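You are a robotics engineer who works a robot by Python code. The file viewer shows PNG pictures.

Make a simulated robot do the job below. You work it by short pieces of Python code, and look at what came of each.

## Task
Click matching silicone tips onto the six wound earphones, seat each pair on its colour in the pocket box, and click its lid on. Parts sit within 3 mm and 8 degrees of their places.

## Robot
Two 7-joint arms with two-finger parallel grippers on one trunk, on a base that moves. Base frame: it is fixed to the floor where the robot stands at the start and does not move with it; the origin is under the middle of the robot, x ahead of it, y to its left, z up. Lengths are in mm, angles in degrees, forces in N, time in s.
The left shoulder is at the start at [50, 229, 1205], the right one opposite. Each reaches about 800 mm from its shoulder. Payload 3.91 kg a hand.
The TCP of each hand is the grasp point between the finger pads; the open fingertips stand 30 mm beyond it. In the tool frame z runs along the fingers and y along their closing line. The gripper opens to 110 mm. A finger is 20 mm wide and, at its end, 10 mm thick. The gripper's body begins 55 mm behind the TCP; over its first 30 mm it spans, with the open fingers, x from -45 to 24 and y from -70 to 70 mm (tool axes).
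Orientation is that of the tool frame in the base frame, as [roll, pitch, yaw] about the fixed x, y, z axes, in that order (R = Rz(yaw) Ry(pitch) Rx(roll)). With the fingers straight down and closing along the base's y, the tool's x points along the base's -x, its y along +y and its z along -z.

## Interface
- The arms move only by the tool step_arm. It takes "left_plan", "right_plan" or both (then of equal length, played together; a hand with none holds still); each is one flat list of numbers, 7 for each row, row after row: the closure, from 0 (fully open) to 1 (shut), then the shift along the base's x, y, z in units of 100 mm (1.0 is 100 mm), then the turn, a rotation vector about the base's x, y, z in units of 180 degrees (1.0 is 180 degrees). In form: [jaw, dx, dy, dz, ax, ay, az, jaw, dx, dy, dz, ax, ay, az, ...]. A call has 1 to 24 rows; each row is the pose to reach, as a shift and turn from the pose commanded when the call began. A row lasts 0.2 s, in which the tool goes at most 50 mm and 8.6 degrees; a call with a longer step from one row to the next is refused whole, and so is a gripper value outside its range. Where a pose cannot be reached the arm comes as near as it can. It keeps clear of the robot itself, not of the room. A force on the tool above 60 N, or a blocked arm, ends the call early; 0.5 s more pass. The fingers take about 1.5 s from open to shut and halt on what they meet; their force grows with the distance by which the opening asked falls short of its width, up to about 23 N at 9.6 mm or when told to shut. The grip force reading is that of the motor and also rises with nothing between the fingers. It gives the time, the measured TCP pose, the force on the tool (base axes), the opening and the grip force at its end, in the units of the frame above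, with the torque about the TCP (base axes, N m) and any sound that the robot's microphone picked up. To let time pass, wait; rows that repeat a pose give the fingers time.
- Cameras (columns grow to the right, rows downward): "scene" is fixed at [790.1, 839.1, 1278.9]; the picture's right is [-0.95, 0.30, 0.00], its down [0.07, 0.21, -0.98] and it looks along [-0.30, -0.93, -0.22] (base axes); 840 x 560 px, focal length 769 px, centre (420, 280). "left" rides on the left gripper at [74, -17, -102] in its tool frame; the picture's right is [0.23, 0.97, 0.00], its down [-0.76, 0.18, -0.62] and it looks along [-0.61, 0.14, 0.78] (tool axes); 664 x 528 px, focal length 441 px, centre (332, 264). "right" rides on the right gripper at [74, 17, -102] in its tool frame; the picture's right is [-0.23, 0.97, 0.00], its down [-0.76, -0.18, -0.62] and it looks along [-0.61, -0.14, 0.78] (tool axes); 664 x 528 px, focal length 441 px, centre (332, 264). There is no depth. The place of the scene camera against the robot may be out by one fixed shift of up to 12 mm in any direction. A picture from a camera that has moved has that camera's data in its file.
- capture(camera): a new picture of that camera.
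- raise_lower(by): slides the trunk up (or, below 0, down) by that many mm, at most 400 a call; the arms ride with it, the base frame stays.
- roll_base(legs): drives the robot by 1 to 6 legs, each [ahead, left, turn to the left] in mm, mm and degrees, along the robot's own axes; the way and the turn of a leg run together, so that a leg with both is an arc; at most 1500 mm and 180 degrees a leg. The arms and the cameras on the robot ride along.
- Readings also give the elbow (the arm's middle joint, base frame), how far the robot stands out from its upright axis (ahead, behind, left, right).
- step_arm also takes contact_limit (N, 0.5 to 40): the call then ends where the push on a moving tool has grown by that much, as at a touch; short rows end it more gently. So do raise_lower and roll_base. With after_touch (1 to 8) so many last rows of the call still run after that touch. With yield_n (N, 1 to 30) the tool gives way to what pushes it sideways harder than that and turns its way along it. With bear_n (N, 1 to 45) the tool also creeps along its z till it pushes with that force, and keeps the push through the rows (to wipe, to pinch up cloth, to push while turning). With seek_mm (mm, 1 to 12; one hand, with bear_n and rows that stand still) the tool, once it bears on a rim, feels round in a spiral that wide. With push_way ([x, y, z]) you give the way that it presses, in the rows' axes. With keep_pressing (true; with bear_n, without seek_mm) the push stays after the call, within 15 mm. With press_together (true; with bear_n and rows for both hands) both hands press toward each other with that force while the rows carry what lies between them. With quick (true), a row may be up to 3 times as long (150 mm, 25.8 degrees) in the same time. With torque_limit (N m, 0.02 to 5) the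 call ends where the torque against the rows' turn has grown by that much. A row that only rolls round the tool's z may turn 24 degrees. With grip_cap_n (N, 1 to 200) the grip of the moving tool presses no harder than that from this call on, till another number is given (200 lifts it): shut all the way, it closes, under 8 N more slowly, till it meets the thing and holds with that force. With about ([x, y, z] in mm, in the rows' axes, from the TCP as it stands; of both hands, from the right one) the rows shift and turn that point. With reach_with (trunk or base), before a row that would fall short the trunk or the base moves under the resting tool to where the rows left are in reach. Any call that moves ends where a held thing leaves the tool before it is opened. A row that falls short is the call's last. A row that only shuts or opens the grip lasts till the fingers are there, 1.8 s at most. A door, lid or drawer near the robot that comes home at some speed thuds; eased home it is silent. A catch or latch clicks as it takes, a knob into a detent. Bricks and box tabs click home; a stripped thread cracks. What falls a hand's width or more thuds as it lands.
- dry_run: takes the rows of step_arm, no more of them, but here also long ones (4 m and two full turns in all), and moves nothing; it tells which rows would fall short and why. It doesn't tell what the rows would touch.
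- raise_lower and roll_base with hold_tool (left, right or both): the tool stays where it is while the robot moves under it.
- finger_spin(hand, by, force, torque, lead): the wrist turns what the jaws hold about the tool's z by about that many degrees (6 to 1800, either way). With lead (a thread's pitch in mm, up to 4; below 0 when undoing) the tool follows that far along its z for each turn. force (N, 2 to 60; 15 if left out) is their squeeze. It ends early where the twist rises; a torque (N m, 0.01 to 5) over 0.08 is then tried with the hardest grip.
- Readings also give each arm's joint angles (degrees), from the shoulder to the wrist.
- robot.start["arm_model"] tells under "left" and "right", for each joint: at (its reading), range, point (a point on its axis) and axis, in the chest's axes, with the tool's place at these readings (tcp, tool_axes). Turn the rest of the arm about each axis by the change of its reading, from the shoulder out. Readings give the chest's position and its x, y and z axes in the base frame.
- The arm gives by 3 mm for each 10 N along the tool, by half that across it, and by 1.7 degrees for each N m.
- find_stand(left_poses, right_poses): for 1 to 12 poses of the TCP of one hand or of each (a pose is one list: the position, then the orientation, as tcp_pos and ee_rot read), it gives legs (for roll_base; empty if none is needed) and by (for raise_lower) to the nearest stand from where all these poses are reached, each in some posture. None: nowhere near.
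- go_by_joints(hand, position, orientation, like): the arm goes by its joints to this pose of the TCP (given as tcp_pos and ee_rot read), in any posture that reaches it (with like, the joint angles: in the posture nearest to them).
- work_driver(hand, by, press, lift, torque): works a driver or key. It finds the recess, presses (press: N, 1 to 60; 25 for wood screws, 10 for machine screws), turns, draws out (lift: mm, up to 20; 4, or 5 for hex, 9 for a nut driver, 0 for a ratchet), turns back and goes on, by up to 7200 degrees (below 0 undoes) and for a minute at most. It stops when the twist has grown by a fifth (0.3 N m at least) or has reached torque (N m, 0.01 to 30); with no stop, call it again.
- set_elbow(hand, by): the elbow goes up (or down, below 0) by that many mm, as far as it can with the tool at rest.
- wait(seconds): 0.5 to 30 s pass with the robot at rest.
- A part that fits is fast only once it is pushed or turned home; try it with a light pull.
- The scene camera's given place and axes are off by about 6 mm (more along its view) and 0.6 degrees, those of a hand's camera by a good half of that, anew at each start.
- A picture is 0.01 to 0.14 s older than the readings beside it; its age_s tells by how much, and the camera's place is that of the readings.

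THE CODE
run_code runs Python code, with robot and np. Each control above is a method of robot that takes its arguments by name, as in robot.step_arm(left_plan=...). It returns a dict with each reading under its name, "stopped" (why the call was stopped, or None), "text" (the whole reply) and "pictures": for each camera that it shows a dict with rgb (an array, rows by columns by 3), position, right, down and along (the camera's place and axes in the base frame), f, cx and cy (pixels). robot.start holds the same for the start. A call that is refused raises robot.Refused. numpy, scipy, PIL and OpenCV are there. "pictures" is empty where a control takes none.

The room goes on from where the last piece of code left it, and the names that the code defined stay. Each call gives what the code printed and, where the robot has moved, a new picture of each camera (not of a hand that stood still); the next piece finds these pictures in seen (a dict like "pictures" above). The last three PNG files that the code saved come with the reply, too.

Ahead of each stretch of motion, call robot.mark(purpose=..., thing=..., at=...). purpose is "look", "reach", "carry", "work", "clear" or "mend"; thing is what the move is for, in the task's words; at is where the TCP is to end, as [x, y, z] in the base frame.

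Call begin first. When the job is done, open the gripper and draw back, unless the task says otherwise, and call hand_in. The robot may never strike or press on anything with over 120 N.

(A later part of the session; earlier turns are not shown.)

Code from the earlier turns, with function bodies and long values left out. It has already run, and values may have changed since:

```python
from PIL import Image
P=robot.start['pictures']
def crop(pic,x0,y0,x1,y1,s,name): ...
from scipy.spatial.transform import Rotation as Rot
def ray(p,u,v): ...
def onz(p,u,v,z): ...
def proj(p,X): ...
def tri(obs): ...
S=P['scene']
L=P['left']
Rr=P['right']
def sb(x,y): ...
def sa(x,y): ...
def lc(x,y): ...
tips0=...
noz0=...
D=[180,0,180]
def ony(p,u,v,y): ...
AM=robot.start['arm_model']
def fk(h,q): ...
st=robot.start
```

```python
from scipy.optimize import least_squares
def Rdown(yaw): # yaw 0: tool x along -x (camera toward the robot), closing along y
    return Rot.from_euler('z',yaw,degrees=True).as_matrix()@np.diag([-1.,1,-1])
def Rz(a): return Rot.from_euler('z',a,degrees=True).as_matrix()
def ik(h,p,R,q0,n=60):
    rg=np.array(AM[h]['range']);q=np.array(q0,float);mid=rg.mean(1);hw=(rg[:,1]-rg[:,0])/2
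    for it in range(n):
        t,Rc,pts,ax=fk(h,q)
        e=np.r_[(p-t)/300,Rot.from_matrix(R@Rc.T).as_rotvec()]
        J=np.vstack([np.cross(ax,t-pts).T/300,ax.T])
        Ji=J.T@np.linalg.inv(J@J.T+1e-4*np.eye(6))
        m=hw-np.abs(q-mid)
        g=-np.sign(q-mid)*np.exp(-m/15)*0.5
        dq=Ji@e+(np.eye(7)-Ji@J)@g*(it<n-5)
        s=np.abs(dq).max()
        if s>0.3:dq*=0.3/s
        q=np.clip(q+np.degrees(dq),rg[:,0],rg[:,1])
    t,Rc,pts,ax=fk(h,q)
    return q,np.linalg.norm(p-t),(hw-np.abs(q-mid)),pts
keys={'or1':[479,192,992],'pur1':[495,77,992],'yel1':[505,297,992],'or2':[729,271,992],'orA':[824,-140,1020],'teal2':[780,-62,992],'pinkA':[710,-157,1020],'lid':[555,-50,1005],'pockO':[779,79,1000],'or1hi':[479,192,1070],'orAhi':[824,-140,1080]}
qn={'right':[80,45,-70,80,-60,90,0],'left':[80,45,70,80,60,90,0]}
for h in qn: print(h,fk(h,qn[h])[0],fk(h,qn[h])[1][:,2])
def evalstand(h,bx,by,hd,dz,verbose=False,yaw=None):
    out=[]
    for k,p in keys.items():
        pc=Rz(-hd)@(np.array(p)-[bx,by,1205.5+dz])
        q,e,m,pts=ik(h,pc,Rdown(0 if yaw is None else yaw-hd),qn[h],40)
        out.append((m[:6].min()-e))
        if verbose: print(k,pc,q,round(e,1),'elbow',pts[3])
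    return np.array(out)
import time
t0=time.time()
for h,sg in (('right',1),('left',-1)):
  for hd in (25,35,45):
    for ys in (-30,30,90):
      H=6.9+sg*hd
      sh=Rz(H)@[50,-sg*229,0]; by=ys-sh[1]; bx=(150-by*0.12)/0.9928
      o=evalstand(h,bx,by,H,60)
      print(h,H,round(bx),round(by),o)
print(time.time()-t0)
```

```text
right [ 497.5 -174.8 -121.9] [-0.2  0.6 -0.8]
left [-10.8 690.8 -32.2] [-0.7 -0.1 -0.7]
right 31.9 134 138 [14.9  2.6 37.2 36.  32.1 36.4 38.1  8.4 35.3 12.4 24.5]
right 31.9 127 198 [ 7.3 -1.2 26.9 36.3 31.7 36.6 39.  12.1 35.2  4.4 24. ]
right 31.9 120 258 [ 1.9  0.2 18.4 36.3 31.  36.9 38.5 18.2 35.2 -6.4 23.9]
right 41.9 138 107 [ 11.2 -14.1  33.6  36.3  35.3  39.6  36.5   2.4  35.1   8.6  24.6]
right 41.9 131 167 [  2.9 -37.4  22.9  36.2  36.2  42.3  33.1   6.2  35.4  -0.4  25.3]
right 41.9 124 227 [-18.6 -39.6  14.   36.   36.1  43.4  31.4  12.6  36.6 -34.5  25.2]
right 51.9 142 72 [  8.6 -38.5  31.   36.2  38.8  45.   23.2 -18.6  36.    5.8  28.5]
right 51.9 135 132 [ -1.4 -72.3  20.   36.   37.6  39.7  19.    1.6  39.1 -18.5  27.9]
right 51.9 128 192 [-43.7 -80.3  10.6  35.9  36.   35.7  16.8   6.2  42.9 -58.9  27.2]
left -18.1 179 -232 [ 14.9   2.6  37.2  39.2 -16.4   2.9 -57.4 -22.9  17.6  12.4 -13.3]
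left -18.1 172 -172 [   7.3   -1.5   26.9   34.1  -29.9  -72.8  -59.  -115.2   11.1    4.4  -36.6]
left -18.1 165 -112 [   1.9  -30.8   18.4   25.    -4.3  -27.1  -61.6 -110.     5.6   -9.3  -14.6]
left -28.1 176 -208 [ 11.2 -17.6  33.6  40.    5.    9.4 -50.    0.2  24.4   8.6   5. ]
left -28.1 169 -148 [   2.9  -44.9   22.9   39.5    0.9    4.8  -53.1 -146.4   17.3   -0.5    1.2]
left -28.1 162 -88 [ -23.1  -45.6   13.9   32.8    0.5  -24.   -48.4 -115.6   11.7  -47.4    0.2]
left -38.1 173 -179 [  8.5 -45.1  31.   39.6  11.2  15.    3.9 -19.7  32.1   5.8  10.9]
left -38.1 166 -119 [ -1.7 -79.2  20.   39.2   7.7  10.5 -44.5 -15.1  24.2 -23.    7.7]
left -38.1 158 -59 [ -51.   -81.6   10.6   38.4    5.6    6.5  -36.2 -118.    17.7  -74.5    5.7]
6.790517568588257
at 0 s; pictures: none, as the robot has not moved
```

```python
print(list(keys))
for dz in (0,60):
  for H in (20,25,30):
    for ys in (-90,-60,-30):
      sh=Rz(H)@[50,-229,0]; by=ys-sh[1]; bx=(145-by*0.12)/0.9928
      o=evalstand('right',bx,by,H,dz)
      print(dz,H,round(bx),round(by),o)
evalstand('right',130,130,26,50,True)
```

```text
['or1', 'pur1', 'yel1', 'or2', 'orA', 'teal2', 'pinkA', 'lid', 'pockO', 'or1hi', 'orAhi']
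0 20 133 108 [28.4 13.3 28.7 22.7 25.9 30.2 25.  15.2 30.2 29.2 20.1]
0 20 129 138 [23.7 10.5 34.2 30.  25.6 29.8 24.6 15.4 30.1 24.5 19.8]
0 20 126 168 [19.4  8.4 36.6 30.8 25.4 29.5 24.3 16.3 29.9 20.2 19.5]
0 25 134 96 [25.9 10.2 33.  29.9 25.9 29.8 23.7 11.3 30.3 26.7 19.8]
0 25 131 126 [21.   7.2 36.4 30.8 25.6 29.5 23.5 11.5 30.1 21.9 19.4]
0 25 127 156 [16.6  4.9 36.5 31.3 25.4 29.2 23.5 12.4 29.9 17.5 19.2]
0 30 136 83 [23.7  7.3 36.  30.6 25.4 29.2 23.7  7.8 30.2 24.5 18.9]
0 30 132 113 [18.7  4.3 36.3 31.3 25.2 28.8 24.5  7.9 29.9 19.5 18.5]
0 30 129 143 [14.1  1.8 36.3 31.6 24.9 28.5 25.4  8.8 29.5 15.  18.2]
60 20 133 108 [30.4 15.6 28.4 20.7 31.8 35.9 32.5 16.9 34.8 28.2 25.9]
60 20 129 138 [25.8 12.9 33.8 28.6 31.6 35.8 32.5 17.1 34.9 23.5 25.6]
60 20 126 168 [21.6 10.8 37.9 34.7 31.2 35.8 32.5 18.  34.9 19.2 25.4]
60 25 134 96 [28.  12.6 32.6 29.8 32.2 36.1 32.4 13.1 35.2 25.7 25.9]
60 25 131 126 [23.2  9.7 37.8 34.8 32.  36.1 32.8 13.3 35.2 20.9 25.6]
60 25 127 156 [18.9  7.5 37.9 35.4 31.7 36.1 33.1 14.2 35.2 16.4 25.4]
60 30 136 83 [25.8  9.8 36.8 34.7 32.4 36.2 33.8  9.6 35.4 23.5 25.4]
60 30 132 113 [20.9  6.9 37.8 35.4 32.2 36.2 34.9  9.8 35.3 18.5 25.2]
60 30 129 143 [16.4  4.5 37.8 35.8 31.9 36.2 36.  10.6 35.3 13.9 24.9]
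or1 [ 340.9  -97.3 -263.5] [  89.    34.8 -104.   122.7  -98.7   78.3  -91.1] 0.0 elbow [ 315.6 -389.9   -9.5]
pur1 [ 304.8 -207.6 -263.5] [  81.    61.1  -97.7  135.9 -104.3   82.4 -103.9] 0.0 elbow [ 214.6 -490.9  -28.8]
yel1 [ 410.3  -14.3 -263.5] [  89.5   17.1 -102.7   99.2  -92.6   77.4  -97.6] 0.0 elbow [ 352.  -301.7   -7.1]
or2 [ 600.2 -135.9 -263.5] [  85.7   16.5  -97.4   53.4  -88.2   80.6 -143. ] 0.0 elbow [ 351.8 -298.3  -25.2]
orA [ 505.4 -546.9 -235.5] [  84.8   62.3  -90.9   56.1  -88.9   84.1 -172. ] 0.0 elbow [ 211.  -494.3  -15. ]
teal2 [ 500.  -457.5 -263.5] [  82.6   63.1  -92.8   74.4  -90.7   80.  -168.6] 0.0 elbow [ 206.6 -496.5  -21.3]
pinkA [ 395.5 -512.2 -235.5] [  73.1   84.6  -79.7   93.   -91.9   83.5 -171.6] 0.0 elbow [  97.8 -535.8  -10.8]
lid [ 303.1 -348.1 -250.5] [  61.9   88.6  -75.2  131.7  -99.4   80.6 -136.2] 0.0 elbow [  76.3 -538.5   -8.2]
pockO [ 561.  -330.3 -255.5] [  86.4   44.9  -96.5   69.1  -89.2   80.6 -155.7] 0.0 elbow [ 282.9 -433.9  -16.9]
or1hi [ 340.9  -97.3 -185.5] [ 103.2   35.2 -102.9  124.5  -84.    79.7  -92.4] 0.0 elbow [ 308.7 -391.7   56.2]
orAhi [ 505.4 -546.9 -175.5] [  94.5   62.8  -94.7   56.8  -87.9   90.5 -172. ] 0.0 elbow [ 209.2 -495.6   11. ]
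at 0 s; pictures: none, as the robot has not moved
```

```python
print(robot.find_stand(right_poses=[list(keys[k])+[180,0,95] for k in ('or1','yel1','or2','orA','pockO')])['text'])
th=np.radians(22);M=np.array([[np.sin(th),-(1-np.cos(th))],[1-np.cos(th),np.sin(th)]])/th
leg=np.linalg.solve(M,[130+2.8,116+1.1]);print(leg)
robot.mark(purpose='reach',thing='silicone tips',at=[540,196,1217])
r=robot.roll_base(legs=[[float(leg[0]),float(leg[1]),22]])
print(r['text'])
```

```text
legs: [[150.0, 0.0, 0.0], [0.0, 0.0, 60.0]]
by: 0.0
[153.6  90.2]
t: 1.9
left_tcp_pos: [351.8, 472.6, 1188.3]
left_ee_rot: [-180.0, 0.1, -157.8]
left_force: [-0.1, 0.4, -0.1]
left_torque: [0.0, 0.01, -0.02]
left_gripper_width: 110.1
left_grasp_force: 0.0
left_joint angles: [-15.1, 131.7, 36.3, 120.9, -48.0, 81.8, -133.1]
left_elbow: [72.6, 583.3, 1408.1]
right_tcp_pos: [539.8, 199.3, 1216.0]
right_ee_rot: [179.9, 0.0, -158.0]
right_force: [0.3, 0.5, -0.5]
right_torque: [0.0, 0.02, -0.01]
right_gripper_width: 110.1
right_grasp_force: 0.1
right_joint angles: [106.9, 25.4, -74.0, 96.0, -71.2, 110.7, -103.8]
right_elbow: [559.5, -78.7, 1295.9]
trunk travel left (down, up): [-425.0, 78.0]
robot x, y, heading: [131.1, 115.5, 22.4]
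stands out: [454.0, 295.0, 527.0, 410.0]
chest position: [131.1, 119.5, 1204.5]
chest axes: [[0.9266, 0.376, -0.0006], [-0.376, 0.9266, -0.0004], [0.0004, 0.0006, 1.0]]
at 2 s; pictures: scene, right, left
```

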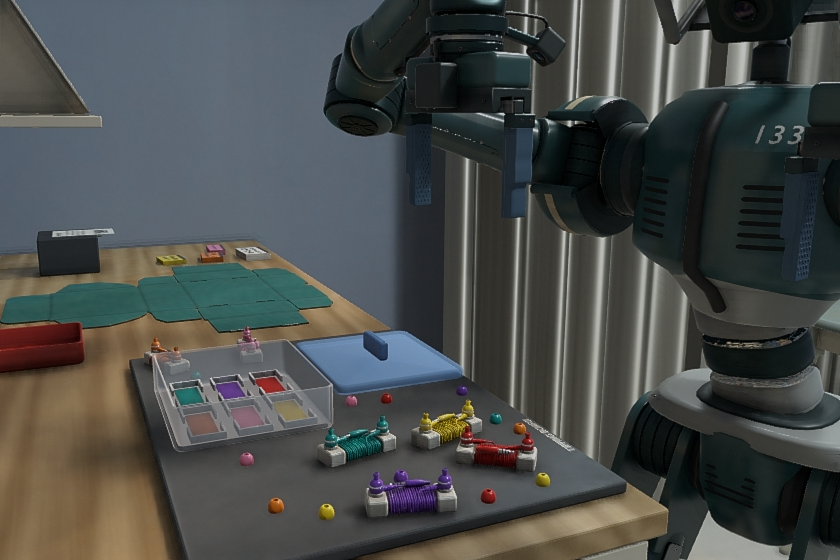

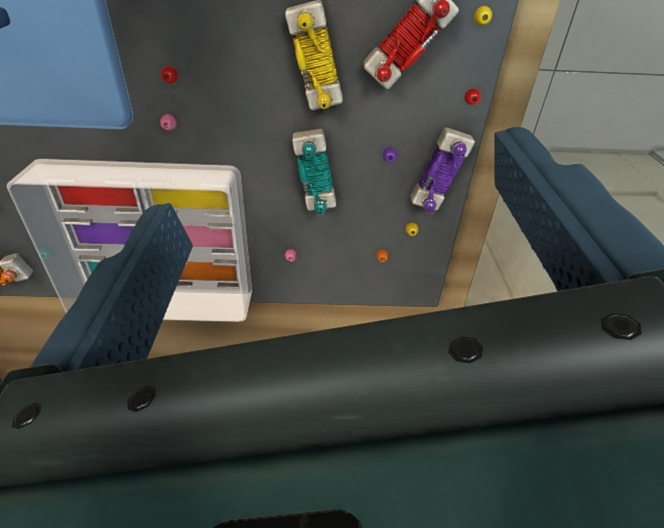

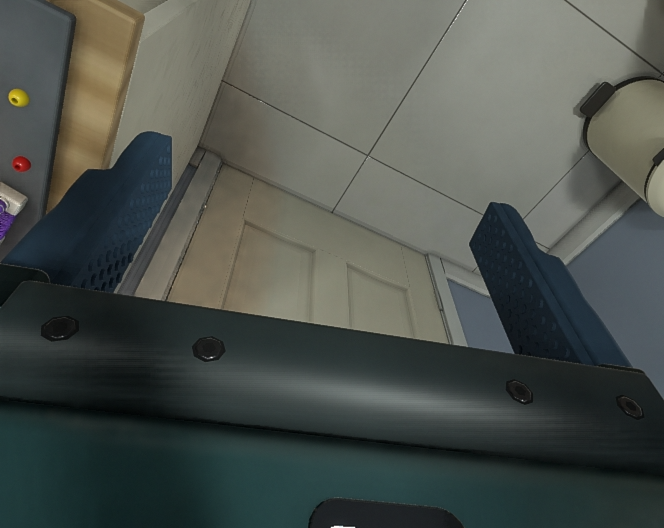

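```python
last=r
def Rof(e): return Rot.from_euler('xyz',e,degrees=True).as_matrix()
def camtool(p,rd,h='right'):
    R=Rof(rd[h+'_ee_rot']);t=np.array(rd[h+'_tcp_pos'])
    return R.T@(np.array(p['position'])-t),R.T@np.array([p['right'],p['down'],p['along']]).T
np.set_printoptions(precision=3)
print(camtool(P['right'],robot.start));print(r['pictures'].keys());print(camtool(seen['right'],r))
np.set_printoptions(precision=1)
V=[dict(pic=P['right'],rd=robot.start),dict(pic=seen['right'],rd=r)]
R1=seen['right']
print(r['right_tcp_pos'],r['right_ee_rot'])
crop(R1,260,0,540,280,4.5,'a.png')
crop(R1,0,50,280,330,4.5,'b.png')
crop(seen['scene'],380,0,600,240,5,'c.png')
```

```text
(array([ 74.47,  17.03, -99.1 ]), array([[-0.229, -0.761, -0.606],
       [ 0.974, -0.18 , -0.142],
       [-0.001, -0.623,  0.782]]))
dict_keys([])
(array([  73.421,   17.328, -100.17 ]), array([[-0.226, -0.761, -0.608],
       [ 0.974, -0.176, -0.142],
       [ 0.001, -0.624,  0.781]]))
[539.8, 199.3, 1216.0] [179.9, 0.0, -158.0]
at 2 s; pictures: a.png, b.png, c.png
```

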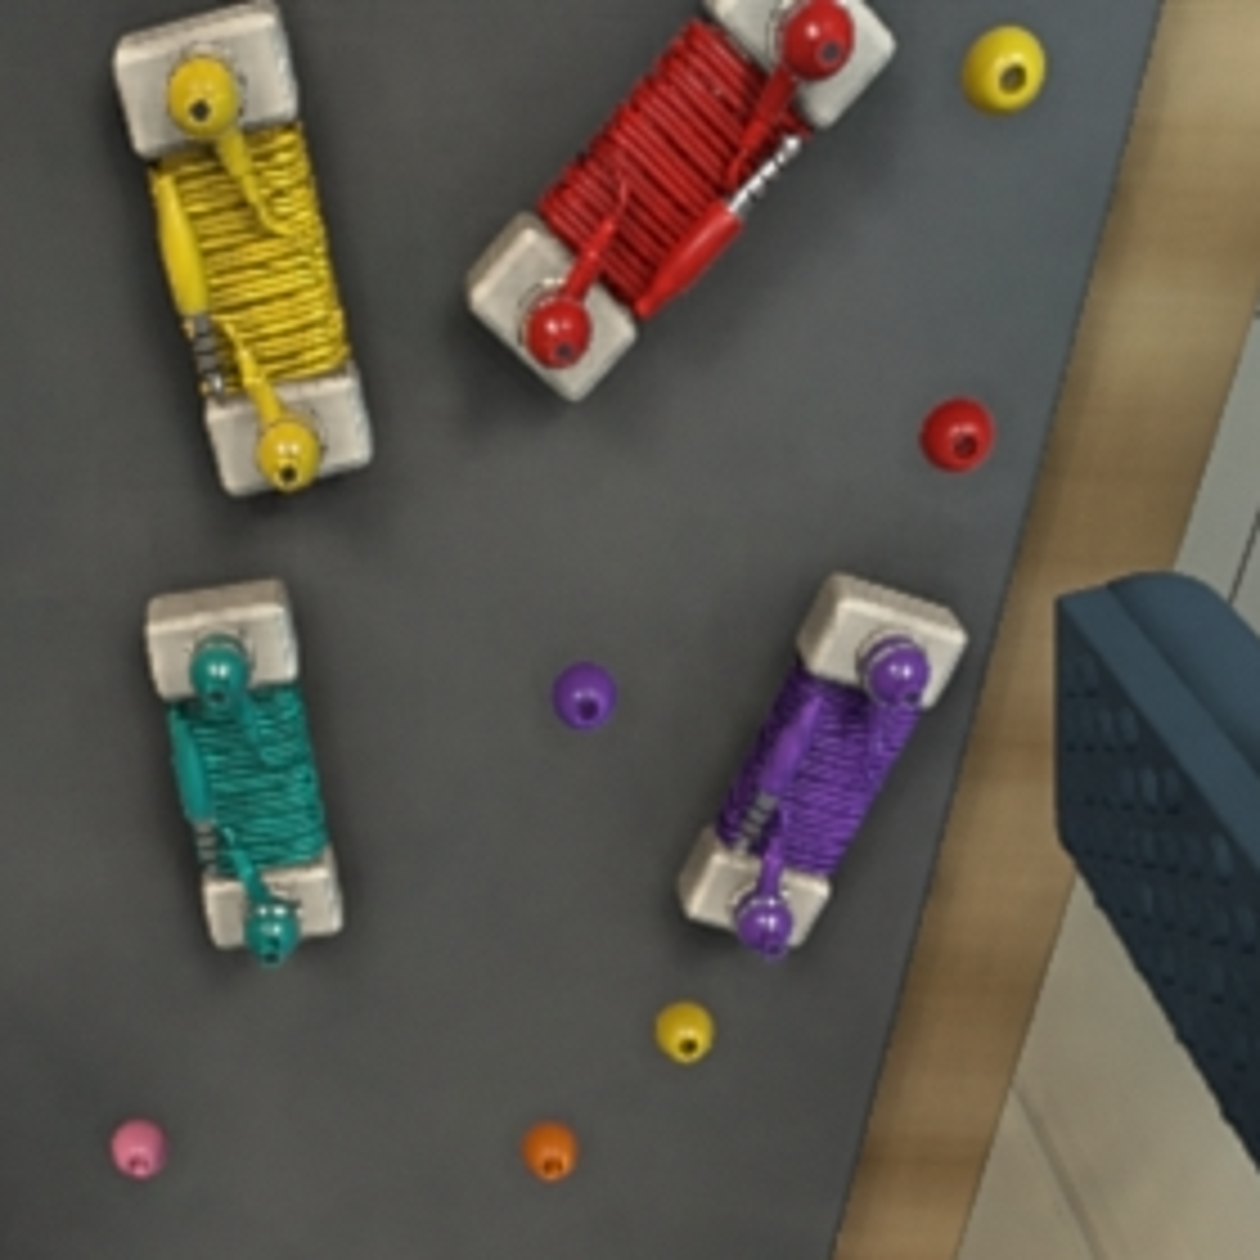

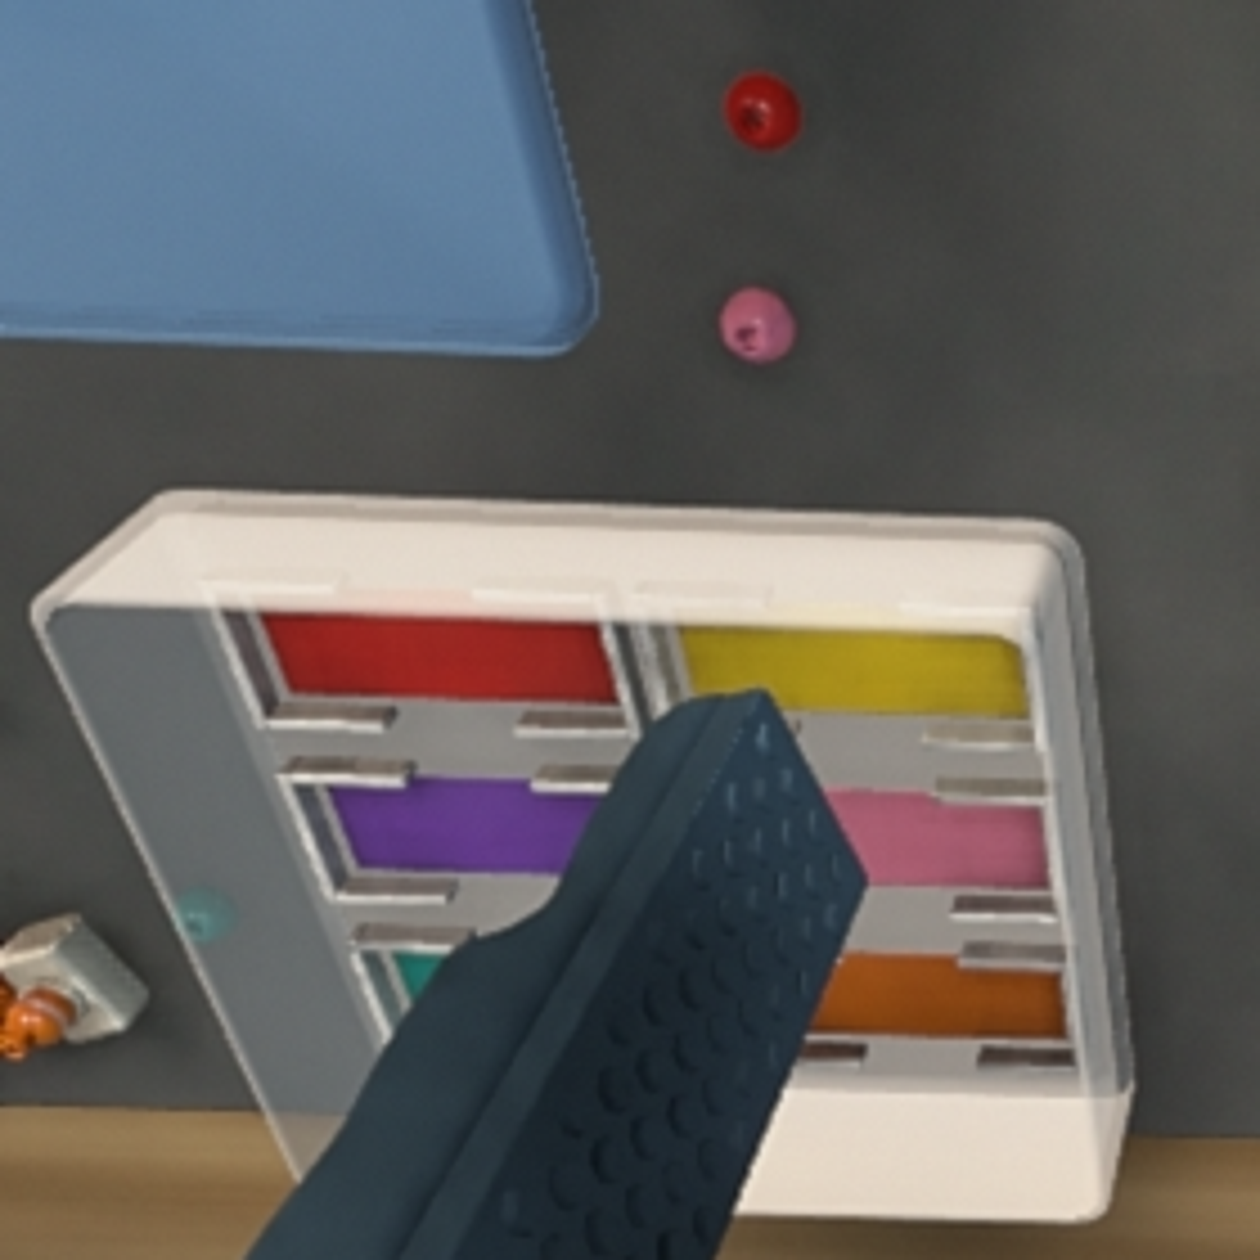

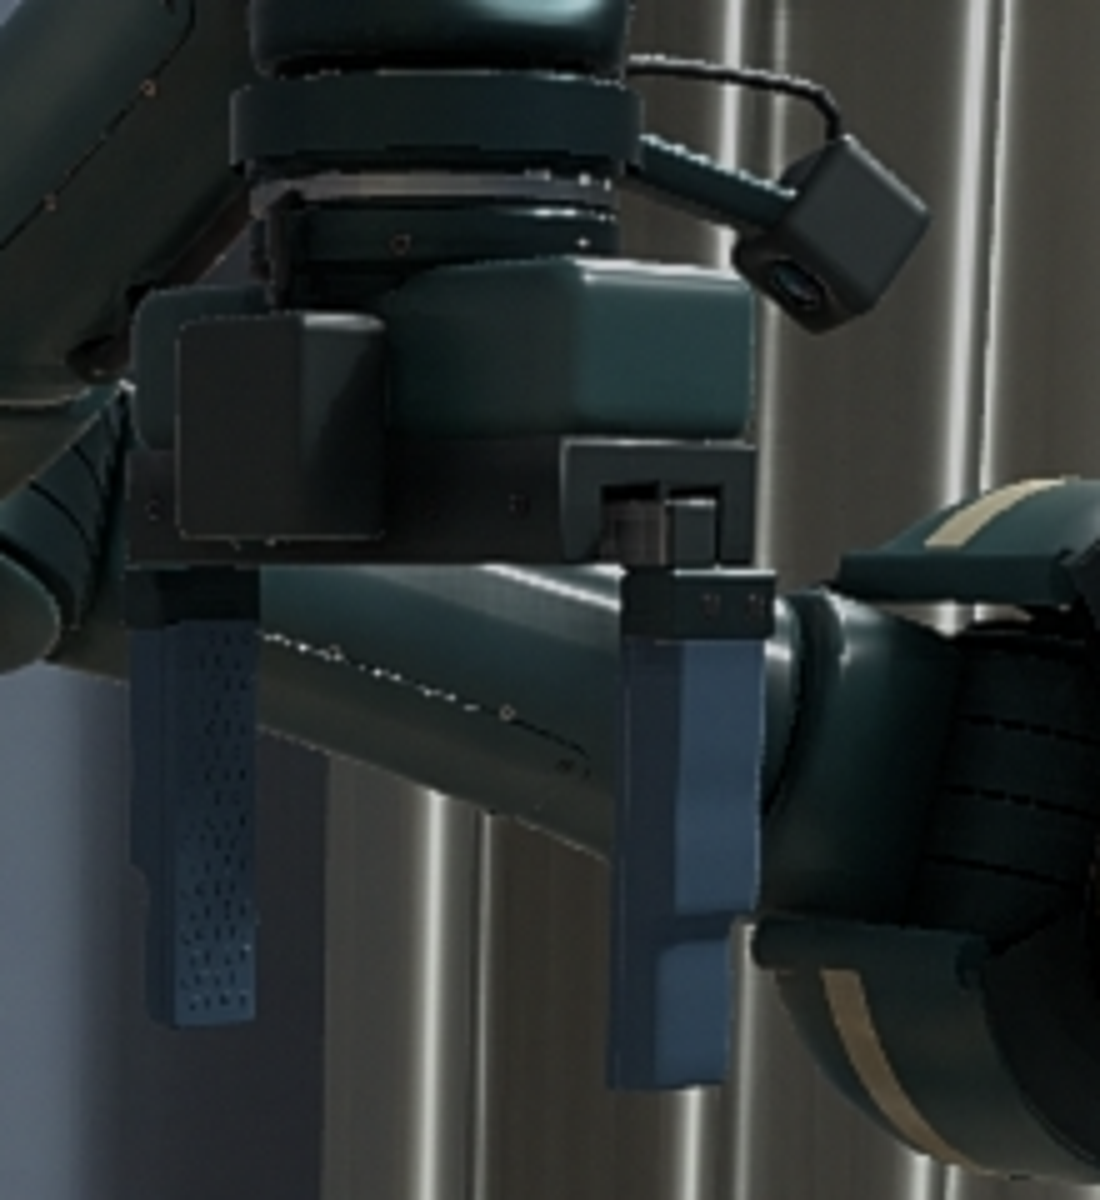

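```python
c=robot.capture(camera='right');print(c['text']);print({k:v for k,v in c['pictures']['right'].items() if k!='rgb'});print({k:v for k,v in R1.items() if k!='rgb'})
def ra(x,y): return (R1,260+x/4.5,y/4.5)
def rb(x,y): return (R1,x/4.5,50+y/4.5)
np.set_printoptions(precision=1)
for n,o in dict(yel1=[ra(1004,70),lc(957,485),tips0['yel1']],red2=[ra(957,435),lc(948,702),tips0['red2']],pur2=[ra(584,696),tips0['pur2']],yel2=[ra(685,1032),tips0['yel2']],or2=[ra(550,1151),tips0['or2']],pink2=[ra(138,1148),tips0['pink2']],
  red1=[rb(762,111),tips0['red1']],pink1=[rb(757,325),tips0['pink1']],teal2=[rb(205,915),tips0['teal2']],
  yelB=[ra(199,109),noz0['yelB']],yelA=[ra(288,473),noz0['yelA']],redA=[ra(563,349),noz0['redA']],redB=[ra(828,50),noz0['redB']],tealB=[ra(218,695),noz0['tealB']],tealA=[ra(271,953),noz0['tealA']],purB=[ra(910,690),noz0['purB']],purA=[ra(772,948),noz0['purA']],orB=[rb(12,1047),noz0['orB']]).items():
    print(n,*tri(o))
# finger corners
Rp=Rr
tc=dict(position=[74,17,-100],right=[-.228,.974,0],down=[-.761,-.178,-.623],along=[-.607,-.142,.782],f=441.4,cx=332,cy=264)
for X in ([10,55,30],[-10,55,30],[10,-55,30],[-10,-55,30]): print(X,proj(tc,X))
crop(R1,120,180,240,300,9,'a.png');crop(R1,460,110,580,230,9,'b.png')
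```

```text
taken
{'position': array([ 465.3,  187.7, 1316.2]), 'right': array([-0.2,  1. ,  0. ]), 'down': array([0.8, 0.1, 0.6]), 'along': array([ 0.6,  0.1, -0.8]), 'f': 441.4, 'cx': 332.0, 'cy': 264.0, 'age_s': 0.036}
{'position': array([ 465.3,  187.7, 1316.2]), 'right': array([-0.2,  1. ,  0. ]), 'down': array([0.8, 0.1, 0.6]), 'along': array([ 0.6,  0.1, -0.8]), 'f': 441.4, 'cx': 332.0, 'cy': 264.0, 'age_s': 0.036}
yel1 [505.3 299.2 967.2] [array([-2.7,  0.4]), array([-0.1,  1.9]), array([2.8, 1.1])]
red2 [559.9 311.6 966.8] [array([-2.6,  0.5]), array([-0.2,  2. ]), array([3.3, 1.7])]
pur2 [618.8 259.8 968.3] [array([-2.2,  3.3]), array([3.6, 1.3])]
yel2 [690.2 298.9 968.2] [array([-2.1,  3.4]), array([4.4, 2.1])]
or2 [726.2 277.9 968.3] [array([-2. ,  3.6]), array([4.5, 2.6])]
pink2 [740.6 187.4 967.5] [array([-2.,  4.]), array([4.1, 2.9])]
red1 [582.3  80.1 967.5] [array([-2. ,  4.1]), array([2.9, 1.4])]
pink1 [620.3  76.5 967.7] [array([-2.2,  4.3]), array([3.2, 1.8])]
teal2 [777.1 -55.3 966.3] [array([-2.1,  3.7]), array([2.5, 2.6])]
yelB [526.7 177.9 995.3] [array([-2.1,  3.6]), array([2.5, 0.6])]
yelA [576.6 197.9 996.3] [array([-2.3,  3.8]), array([3.1, 1.1])]
redA [550.5 237.3 996.4] [array([-2.1,  3.1]), array([2.6, 0.6])]
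redB [504.5 265.2 996.5] [array([-1.9,  2.5]), array([2. , 0.2])]
tealB [616.6 191.5 996.1] [array([-2.2,  3.8]), array([3.3, 1.5])]
tealA [667.6 207.7 996.1] [array([-2.3,  4.1]), array([4. , 2.2])]
purB [596.6 308.9 996.4] [array([-2.6,  3.3]), array([3.8, 1. ])]
purA [650.7 300.8 996.7] [array([-2.3,  3.4]), array([4. , 1.7])]
orB [797.5 -86.8 993.3] [array([-2.2,  3.7]), array([2.2, 2.6])]
[10, 55, 30] [500.6 136.4]
[-10, 55, 30] [500.4 192.6]
[10, -55, 30] [169.4 207. ]
[-10, -55, 30] [193.8 252.5]
at 2 s; pictures: a.png, b.png
```

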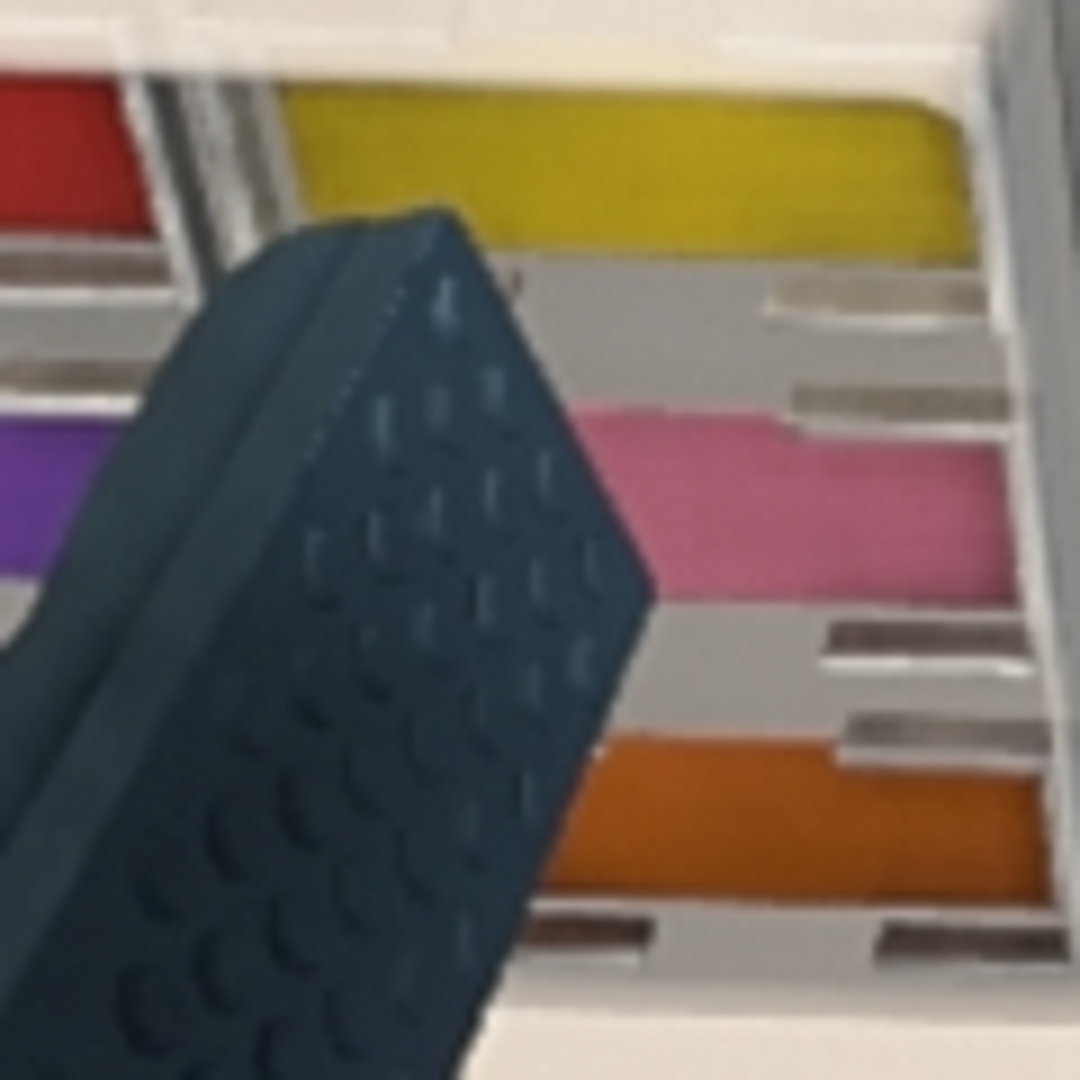

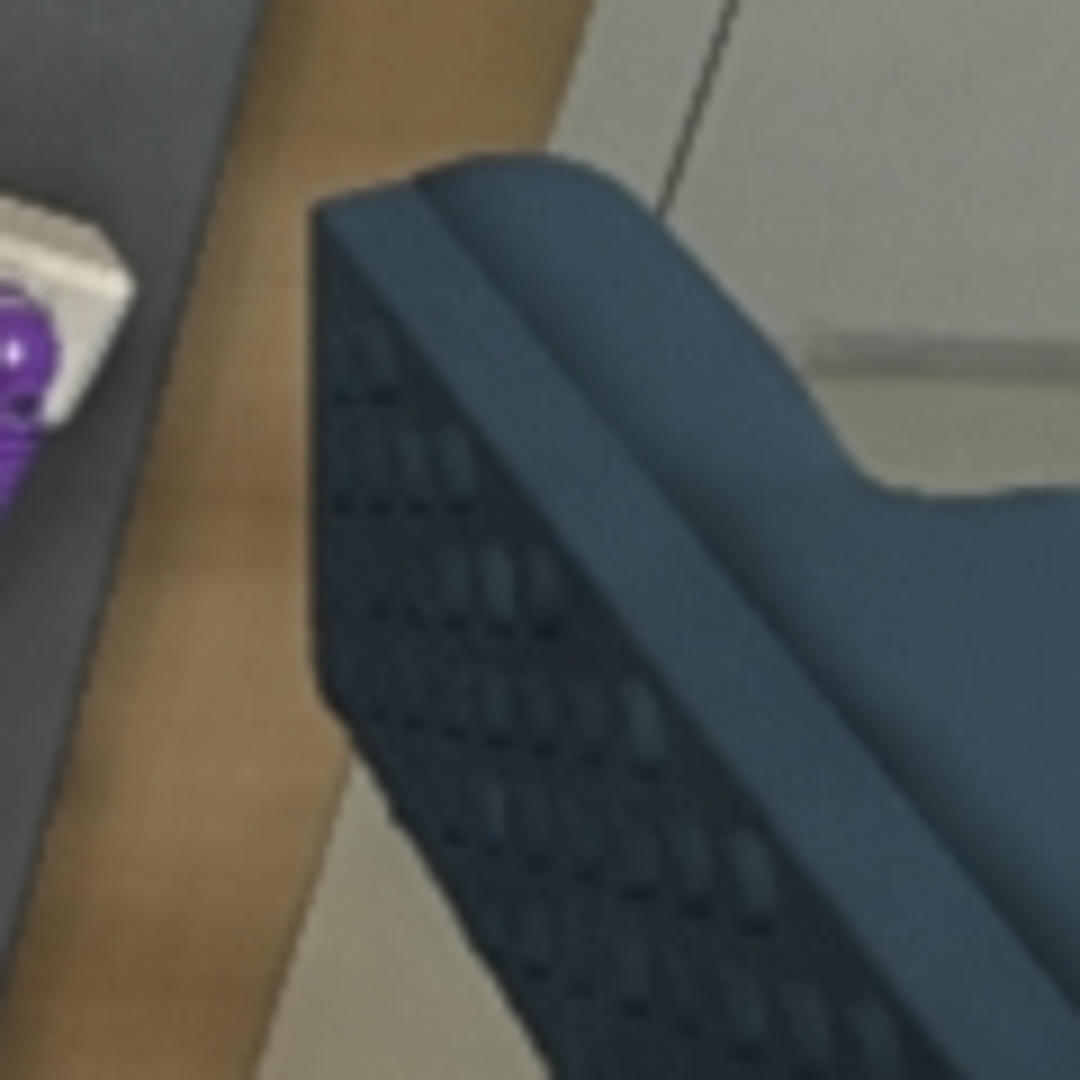

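```python
from scipy.sparse import lil_matrix
def camRt(p): 
    R=np.array([p['right'],p['down'],p['along']],float).T
    U,_,Vt=np.linalg.svd(R); return U@Vt,np.array(p['position'],float)
def mkcam(R,t,p): return dict(position=t,right=R[:,0],down=R[:,1],along=R[:,2],f=p['f'],cx=p['cx'],cy=p['cy'],rgb=p.get('rgb'))
def corr(p,d):
    R,t=camRt(p); return mkcam(R@Rot.from_rotvec(np.radians(d[3:6])).as_matrix(),t+R@d[:3],p)
views={'S':('scene',S,None),'L0':('left',L,None),'R0':('right',Rr,robot.start),'R1':('right',R1,r)}
obs=[] # (view, landmark, u, v, sigma)
def add(vn,name,o,s=0.5): obs.append((vn,name,o[1],o[2],s))
for k,o in tips0.items(): add('S','c_'+k,o,0.8)
for k,o in noz0.items():
    if k not in('orA','pinkA'): add('S','n_'+k,o,0.8)
for k,o in dict(teal1=lc(232,286),or1=lc(412,257),yel1=lc(957,485),red2=lc(948,702)).items(): add('L0','c_'+k,o)
add('R0','c_pur1',(Rr,250+1204/4,70+144/4))
for k,o in dict(yel1=ra(1004,70),red2=ra(957,435),pur2=ra(584,696),yel2=ra(685,1032),or2=ra(550,1151),pink2=ra(138,1148),red1=rb(762,111),pink1=rb(757,325),teal2=rb(205,915)).items(): add('R1','c_'+k,o)
for k,o in dict(yelB=ra(199,109),yelA=ra(288,473),redA=ra(563,349),redB=ra(828,50),tealB=ra(218,695),tealA=ra(271,953),purB=ra(910,690),purA=ra(772,948),orB=rb(12,1047)).items(): add('R1','n_'+k,o)
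fing=[((1,-1),110,169.4,202.8),((-1,-1),110,193.0,245.8),((1,1),110,494.7,132.8),((-1,1),110,494.8,185.8)]
def given_mount():
    ts=[];Rs=[]
    for vn,(c_,p,rd) in views.items():
        if c_=='right':
            R,t=camRt(p);Rt=Rof(rd['right_ee_rot']);ts.append(Rt.T@(t-rd['right_tcp_pos']));Rs.append(Rt.T@R)
    return mkcam(Rot.from_matrix(Rs).mean().as_matrix(),np.mean(ts,0),Rr),np.array(ts)
def BA(sp=0.25,sr=0.04,verbose=True):
    global DM,LM,ZS,CT,VC,FA
    names=sorted({o[1] for o in obs});vs=list(views)
    gm,_=given_mount()
    Z0={'c':967.,'n':995.,'h':972.}
    x0=[np.zeros(18),[Z0['c'],Z0['n'],Z0['h'],9.5],np.zeros(6*len(vs))]
    for n in names:
        o=[o for o in obs if o[1]==n][-1]; x0.append(onz(views[o[0]][1],o[2],o[3],Z0[n[0]])[:2])
    x0=np.concatenate(x0);ci={'scene':0,'left':6,'right':12};zi={'c':18,'n':19,'h':20};b=22+6*len(vs);ni={n:i for i,n in enumerate(names)}
    byv={vn:[o for o in obs if o[0]==vn] for vn in vs}
    def cams(x): return {vn:corr(views[vn][1],x[ci[views[vn][0]]:ci[views[vn][0]]+6]+x[22+6*i:28+6*i]) for i,vn in enumerate(vs)}
    def res(x,parts=False):
        C=cams(x);out=[]
        for vn in vs:
            O=byv[vn]
            if not O: continue
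            X=np.array([[*x[b+2*ni[o[1]]:b+2*ni[o[1]]+2],x[zi[o[1][0]]]] for o in O])
            out.append(((proj(C[vn],X)-np.array([o[2:4] for o in O]))/np.array([o[4] for o in O])[:,None]).ravel())
        ct=corr(gm,x[12:18])
        fr=np.concatenate([(proj(ct,[sx*x[21],sy*w/2,30])-[u,v])/1.0 for (sx,sy),w,u,v in fing])
        if parts: return out,fr
        pr=[x[0:6]/[6,6,6,.5,.5,.5],x[6:12]/[2.5,2.5,2.5,.3,.3,.3],x[12:18]/[2.5,2.5,2.5,.3,.3,.3],[(x[21]-9.5)/1,(x[20]-972)/20],(x[22:b].reshape(-1,6)/[sp,sp,sp,sr,sr,sr]).ravel()]
        return np.concatenate(out+[fr]+pr)
    s=least_squares(res,x0,loss='soft_l1',f_scale=2);x=s.x
    DM={k:x[i:i+6] for k,i in ci.items()};ZS={k:x[i] for k,i in zi.items()};CT=corr(gm,DM['right']);VC=cams(x);FA=x[21]
    LM={n:np.array([*x[b+2*i:b+2*i+2],ZS[n[0]]]) for n,i in ni.items()}
    if verbose:
        with np.printoptions(precision=2):
            print('cost',s.cost,'DM',DM,'Z',ZS,'FA',FA,'CT',CT['position'])
            o,fr=res(x,True);print('rms',[round(float(np.sqrt((a**2).mean())),2) for a in o],'fing',fr)
            print('viewcorr',x[22:b].reshape(-1,6)[-4:])
BA()
for n in LM: print(n,LM[n])
for c_ in ('yel','red','teal','pur'): print(c_,np.linalg.norm(LM['n_'+c_+'A']-LM['n_'+c_+'B']))
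for k in ('orA','pinkA'): print(k,onz(VC['S'],*noz0[k][1:],ZS['n']))
```

```text
cost 9.178985314490257 DM {'scene': array([ 0.58, 11.7 ,  0.5 ,  0.59,  0.25, -0.28]), 'left': array([ 2.29,  0.56, -1.03, -0.2 ,  0.21,  0.28]), 'right': array([ 0.8 ,  2.29, -2.49, -0.03, -0.03,  0.1 ])} Z {'c': np.float64(966.0867974431799), 'n': np.float64(993.8224855418366), 'h': np.float64(972.0)} FA 9.52791667420884 CT [  73.53   17.91 -103.01]
rms [0.4, 0.3, 0.26, 0.16] fing [ 0.17  0.08 -0.34  0.2  -0.   -0.14  0.18 -0.03]
viewcorr [[ 0.    0.01  0.    0.    0.   -0.  ]
 [ 0.02  0.01 -0.01 -0.    0.    0.  ]
 [ 0.    0.06  0.02 -0.01 -0.    0.  ]
 [-0.   -0.05 -0.02  0.01  0.   -0.  ]]
c_or1 [478.2 199.  966.1]
c_or2 [725.8 280.8 966.1]
c_pink1 [618.6  77.6 966.1]
c_pink2 [739.4 189.5 966.1]
c_pur1 [492.9  81.5 966.1]
c_pur2 [618.3 262.8 966.1]
c_red1 [580.6  81.3 966.1]
c_red2 [560.5 315.9 966.1]
c_teal1 [491.  169.1 966.1]
c_teal2 [774.6 -54.  966.1]
c_yel1 [505.6 303.4 966.1]
c_yel2 [690.  302.3 966.1]
n_orB [794.6 -85.1 993.8]
n_purA [650.9 304.6 993.8]
n_purB [596.6 313.  993.8]
n_redA [550.  240.1 993.8]
n_redB [503.9 268.4 993.8]
n_tealA [667.  210.  993.8]
n_tealB [615.9 193.6 993.8]
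n_yelA [575.8 200.2 993.8]
n_yelB [525.4 179.8 993.8]
yel 54.36844094246005
red 54.091148516245106
teal 53.612295420142225
pur 54.96891910641618
orA [ 818.3 -131.8  993.8]
pinkA [ 705.5 -151.5  993.8]
at 2 s; pictures: none, as the robot has not moved
```

```python
C1=VC['R1']
for n,o,z in [('bb1',rb(150,490),961),('bb2',rb(1078,520),961),('bt1',rb(22,603),1005),('bt4',rb(1108,1222),1005),('lidc',rb(603,357),961)]: print(n,onz(C1,o[1],o[2],z))
C0=VC['R0']
for u,v in [(271,161),(487,88),(512,248),(333,296)]: print('lid',onz(C0,u,v,963))
print('pinkw',onz(C0,250+272/4,70+1010/4,961),onz(C0,250+508/4,70+970/4,961))
LM['n_orA']=onz(VC['S'],*noz0['orA'][1:],ZS['n']);LM['n_pinkA']=onz(VC['S'],*noz0['pinkA'][1:],ZS['n']);LM['n_pinkB']=LM['n_pinkA']+[-8,53.4,0]
def rectpts(c,ang,a,b,step=2):
    xs=np.arange(-a,a+.1,step);ys=np.arange(-b,b+.1,step)
    g=np.array([[x,y] for x in xs for y in (-b,b)]+[[x,y] for x in (-a,a) for y in ys]);return g@Rz(ang)[:2,:2].T+c[:2]
def obst(skip,tips):
    o=[]
    for c_ in ('yel','red','teal','pur','or','pink'):
        A,B=LM['n_'+c_+'A'],LM['n_'+c_+'B'];o.append(rectpts((A+B)/2,np.degrees(np.arctan2(*(A-B)[1::-1])),36,13))
    for k in tips:
        if k!=skip:o.append(rectpts(LM['c_'+k],0,6,6))
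    o.append(rectpts(np.array([734,43]),4.5,77,86));o.append(rectpts(np.array([553,-45]),5.5,80,89))
    return np.vstack(o)
def clear(k,yaw,w=24,tips=None):
    o=(obst(k,tips or list(tips0))-LM['c_'+k][:2])@Rz(yaw)[:2,:2]
    dx=np.maximum(np.abs(o[:,0])-10,0);dy=np.maximum(np.abs(o[:,1])-(w/2+13),0)
    return np.hypot(dx,dy).min()
yaws=list(range(-120,61,15));print('      ',np.array(yaws))
for k in tips0: print(k.ljust(6),np.array([int(clear(k,y)) for y in yaws]))
import random
cols={k:k[:-1] for k in tips0}
def cost(seq):
    p=np.array([540,200.]);c=0
    for k,n in seq:
        a=LM['c_'+k][:2];b=LM['n_'+n][:2];c+=np.linalg.norm(a-p)+np.linalg.norm(b-a);p=b
    return c
best=None
for tr in range(12):
    seq=[(k,cols[k]+'AB'[int(k[-1])-1]) for k in tips0];random.shuffle(seq);c=cost(seq)
    for it in range(4000):
        s2=list(seq)
        if random.random()<.7:
            e=s2.pop(random.randrange(12));s2.insert(random.randrange(12),e)
        else:
            cc=random.choice(list(cols.values()));s2=[(k,(n[:-1]+('A' if n[-1]=='B' else 'B')) if cols[k]==cc else n) for k,n in s2]
        c2=cost(s2)
        if c2<c+40*(1-it/4000)*random.random():seq,c=s2,c2
    if best is None or c<best[0]:best=(c,seq)
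print(best)
```

```text
bb1 [672.1 -42.6 961. ]
bb2 [650.9 135.4 961. ]
bt1 [ 672.9  -42.2 1005. ]
bt4 [ 800.9  152.9 1005. ]
lidc [631.3  47.4 961. ]
lid [ 487.9 -151.4  963. ]
lid [467.9  32.8 963. ]
lid [633.4  54.8 963. ]
lid [ 655.8 -135.2  963. ]
pinkw [ 694.3 -162.1  961. ] [694.  -92.6 961. ]
       [-120 -105  -90  -75  -60  -45  -30  -15    0   15   30   45   60]
pink1  [5 5 7 5 5 3 0 0 1 0 0 4 5]
red1   [ 5  5  7  5  5 10  7  7  8  7  7  7  5]
pur1   [20 24 30 28 23 19 16 15 16 16 15 17 20]
teal1  [2 1 0 1 1 0 1 2 0 0 0 0 2]
or1    [ 2  8  9 10 14 11  7  2  0  0  0  0  2]
yel1   [7 9 9 7 5 1 0 0 0 0 0 2 7]
red2   [ 0  1  1  0  1  4 10 15 15 11  5  1  0]
pur2   [14 20 19 14  9  7  6  7  7  6  7 10 14]
yel2   [ 3  4  4  3  4  7 12 18 18 13  8  4  3]
or2    [ 8  7  7 12 18 21 23 22 19 13  8  6  8]
pink2  [33 35 34 33 36 35 33 32 33 33 32 34 33]
teal2  [0 0 1 0 0 0 0 0 0 0 0 0 0]
(np.float64(3762.3814522628227), [('teal1', 'tealB'), ('pink2', 'pinkB'), ('pink1', 'pinkA'), ('red1', 'redA'), ('pur2', 'purA'), ('yel2', 'yelA'), ('pur1', 'purB'), ('red2', 'redB'), ('yel1', 'yelB'), ('or1', 'orB'), ('teal2', 'tealA'), ('or2', 'orA')])
at 2 s; pictures: none, as the robot has not moved
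```

```python
BOX=np.array([736.5,55.3]);LID=np.array([561.3,-49.7])
LM['n_pinkA']=np.array([707,-154.5,993.8]);LM['n_pinkB']=np.array([707,-100.5,993.8])
def obst(skip,tips):
    lo=[];hi=[]
    for c_ in ('yel','red','teal','pur','or','pink'):
        A,B=LM['n_'+c_+'A'],LM['n_'+c_+'B'];an=np.degrees(np.arctan2(*(A-B)[1::-1]));lo.append(rectpts((A+B)/2,an,36,13));hi.append(rectpts((A+B)/2,an,33,8))
    for k in tips:
        if k!=skip:lo.append(np.array([[6.3*np.cos(a),6.3*np.sin(a)] for a in np.arange(0,6.3,.4)])+LM['c_'+k][:2])
    hi.append(rectpts(BOX,6.8,75.5,89.5));lo.append(rectpts(LID,7,83.5,94))
    return np.vstack(lo),np.vstack(hi)
def clear(k,yaw,w=22,tips=None):
    m=[]
    for o,t in zip(obst(k,tips or list(tips0)),(10,17)):
        o=(o-LM['c_'+k][:2])@Rz(yaw)[:2,:2]
        dx=np.maximum(np.abs(o[:,0])-10,0);dy=np.maximum(np.abs(o[:,1])-(w/2+t),0);m.append(np.hypot(dx,dy).min())
    return min(m)
print('      ',np.array(yaws))
for k in tips0: print(k.ljust(6),np.array([int(clear(k,y)) for y in yaws]))
# fingertip profile from the hand picture (front face x=+10)
def ontx(u,v,x):
    o,d=ray(CT,u,v);return o+d*(x-o[0])/d[0]
for u,v in [(494.7,132.8),(460+540/9,110+155/9),(460+640/9,110+200/9),(460+860/9,110+480/9),(585,167),(615,195),(660,265)]: print(ontx(u,v,9))
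```

```text
[-120 -105  -90  -75  -60  -45  -30  -15    0   15   30   45   60]
pink1  [4 9 9 8 8 4 2 2 3 3 2 2 4]
red1   [ 8 10 10  8  9 12 10 10 11 11 10 10  8]
pur1   [23 27 32 31 27 23 21 21 22 22 21 21 23]
teal1  [4 1 0 1 1 0 4 4 3 5 5 3 4]
or1    [ 4  9 11 12 16 13  9  4  3  5  5  3  4]
yel1   [7 9 9 7 5 1 0 0 0 0 0 3 7]
red2   [ 0  1  1  1  2  7 10 15 15 11  6  3  0]
pur2   [16 21 20 15 12  9  8  9  9  8 10 12 16]
yel2   [ 3  4  4  3  5  9 13 18 18 14  9  6  3]
or2    [14 12 12 15 20 24 25 23 19 14 12 13 14]
pink2  [18 23 30 29 23 18 15 13 14 14 13 15 18]
teal2  [0 3 8 9 3 0 0 0 0 0 0 0 0]
[ 9.  55.3 31. ]
[ 9.  63.  31.1]
[ 9.  64.6 26.1]
[ 9.  63.9  5.4]
[ 9.  69.3  0.7]
[  9.   69.7 -13.7]
[  9.   66.  -38.4]
at 2 s; pictures: none, as the robot has not moved
```

```python
def jaw(w): return float(np.clip(1-w/110,0,1))
def pos(rd=None): return np.array((rd or last)['right_tcp_pos'],float)
def Rm(rd=None): return Rof((rd or last)['right_ee_rot'])
def yawof(rd=None):
    R=Rm(rd);return float(np.degrees(np.arctan2(-R[1,0],-R[0,0])))
def show(r):
    print('t',r['t'],'pos',r['right_tcp_pos'],'rot',r['right_ee_rot'],'F',r['right_force'],'T',r['right_torque'],'w',r['right_gripper_width'],'g',r['right_grasp_force'],'q',r['right_joint angles'],'stopped',r['stopped'])
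    for l in r['text'].split('\n'):
        if not l.startswith(('left_','right_','t:','trunk travel','robot x','stands out','chest')): print('  >',l)
def step(rows,**kw):
    global last
    flat=[float(x) for row in rows for x in (row[0],*(np.array(row[1])/100),*(np.array(row[2])/180))]
    last=robot.step_arm(right_plan=flat,**kw);show(last);return last
def dry(rows):
    flat=[float(x) for row in rows for x in (row[0],*(np.array(row[1])/100),*(np.array(row[2])/180))]
    return robot.dry_run(right_plan=flat)['text']
def curve(wps,rad=25):
    # polyline with rounded corners, densely sampled
    wps=[np.array(w,float) for w in wps];out=[wps[0]]
    for i in range(1,len(wps)-1):
        a,b,c=wps[i-1:i+2];la,lc_=np.linalg.norm(b-a),np.linalg.norm(c-b)
        if la<1e-6 or lc_<1e-6: continue
        p0=b+(a-b)*min(rad/la,1 if i==1 else .5);p2=b+(c-b)*min(rad/lc_,1 if i==len(wps)-2 else .5)
        out+=[(1-t)**2*p0+2*t*(1-t)*b+t*t*p2 for t in np.linspace(0,1,12)]
    out.append(wps[-1]);return np.array(out)
def path(wps,dyaw=0,j=None,v=42,rad=25,turn=(0,1),start=None,tilt=(0,0),nmin=2):
    s0=pos() if start is None else np.array(start)
    c=curve([s0]+list(wps),rad);s=np.r_[0,np.cumsum(np.linalg.norm(np.diff(c,axis=0),axis=1))]
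    u=np.linspace(0,1,401);sp=np.minimum(1,np.minimum(u/.18+.15,(1-u)/.25+.1));f=np.r_[0,np.cumsum(sp[1:])];f/=f[-1]
    for n in range(nmin,25):
        ff=np.interp(np.arange(1,n+1)/n,u,f);pts=np.array([np.interp(ff*s[-1],s,c[:,k]) for k in range(3)]).T-s0
        g=np.clip((ff-turn[0])/(turn[1]-turn[0]),0,1)
        if np.linalg.norm(np.diff(np.vstack([[0,0,0],pts]),axis=0),axis=1).max()<=v and np.abs(np.diff(np.r_[0,g*dyaw])).max()<=8.3: break
    else: raise Exception('too long')
    return [(j,p,(Rot.from_rotvec(np.radians([tilt[0]*a,tilt[1]*a,0]))*Rot.from_euler('z',dyaw*a,degrees=True)).as_rotvec(degrees=True)) for p,a in zip(pts,g)]
def snap(name):
    c=robot.capture(camera='right')['pictures']['right'];views[name]=('right',c,last);return c
T=LM['c_teal1'];goal=[T[0],T[1],1042]
rows=path([goal],0,jaw(23),v=36);print(len(rows),dry(rows))
robot.mark(purpose='reach',thing='teal tip',at=[float(T[0]),float(T[1]),992.5])
step(rows);p=snap('R2');print(camtool(p,last)[0])
crop(p,180,20,480,320,4,'a.png')
```

```text
7 every row is in reach
t 3.6 pos [491.3, 169.4, 1041.3] rot [179.9, 0.0, -158.0] F [-0.4, -0.3, 0.1] T [0.02, -0.03, -0.01] w 23.0 g 0.1 q [96.8, 34.2, -91.9, 121.2, -84.2, 88.8, -93.2] stopped None
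  > right joints allow a turn about the tool's z of: [290.0, -80.0]
[  74.   17. -101.]
at 4 s; pictures: scene, right, a.png
```

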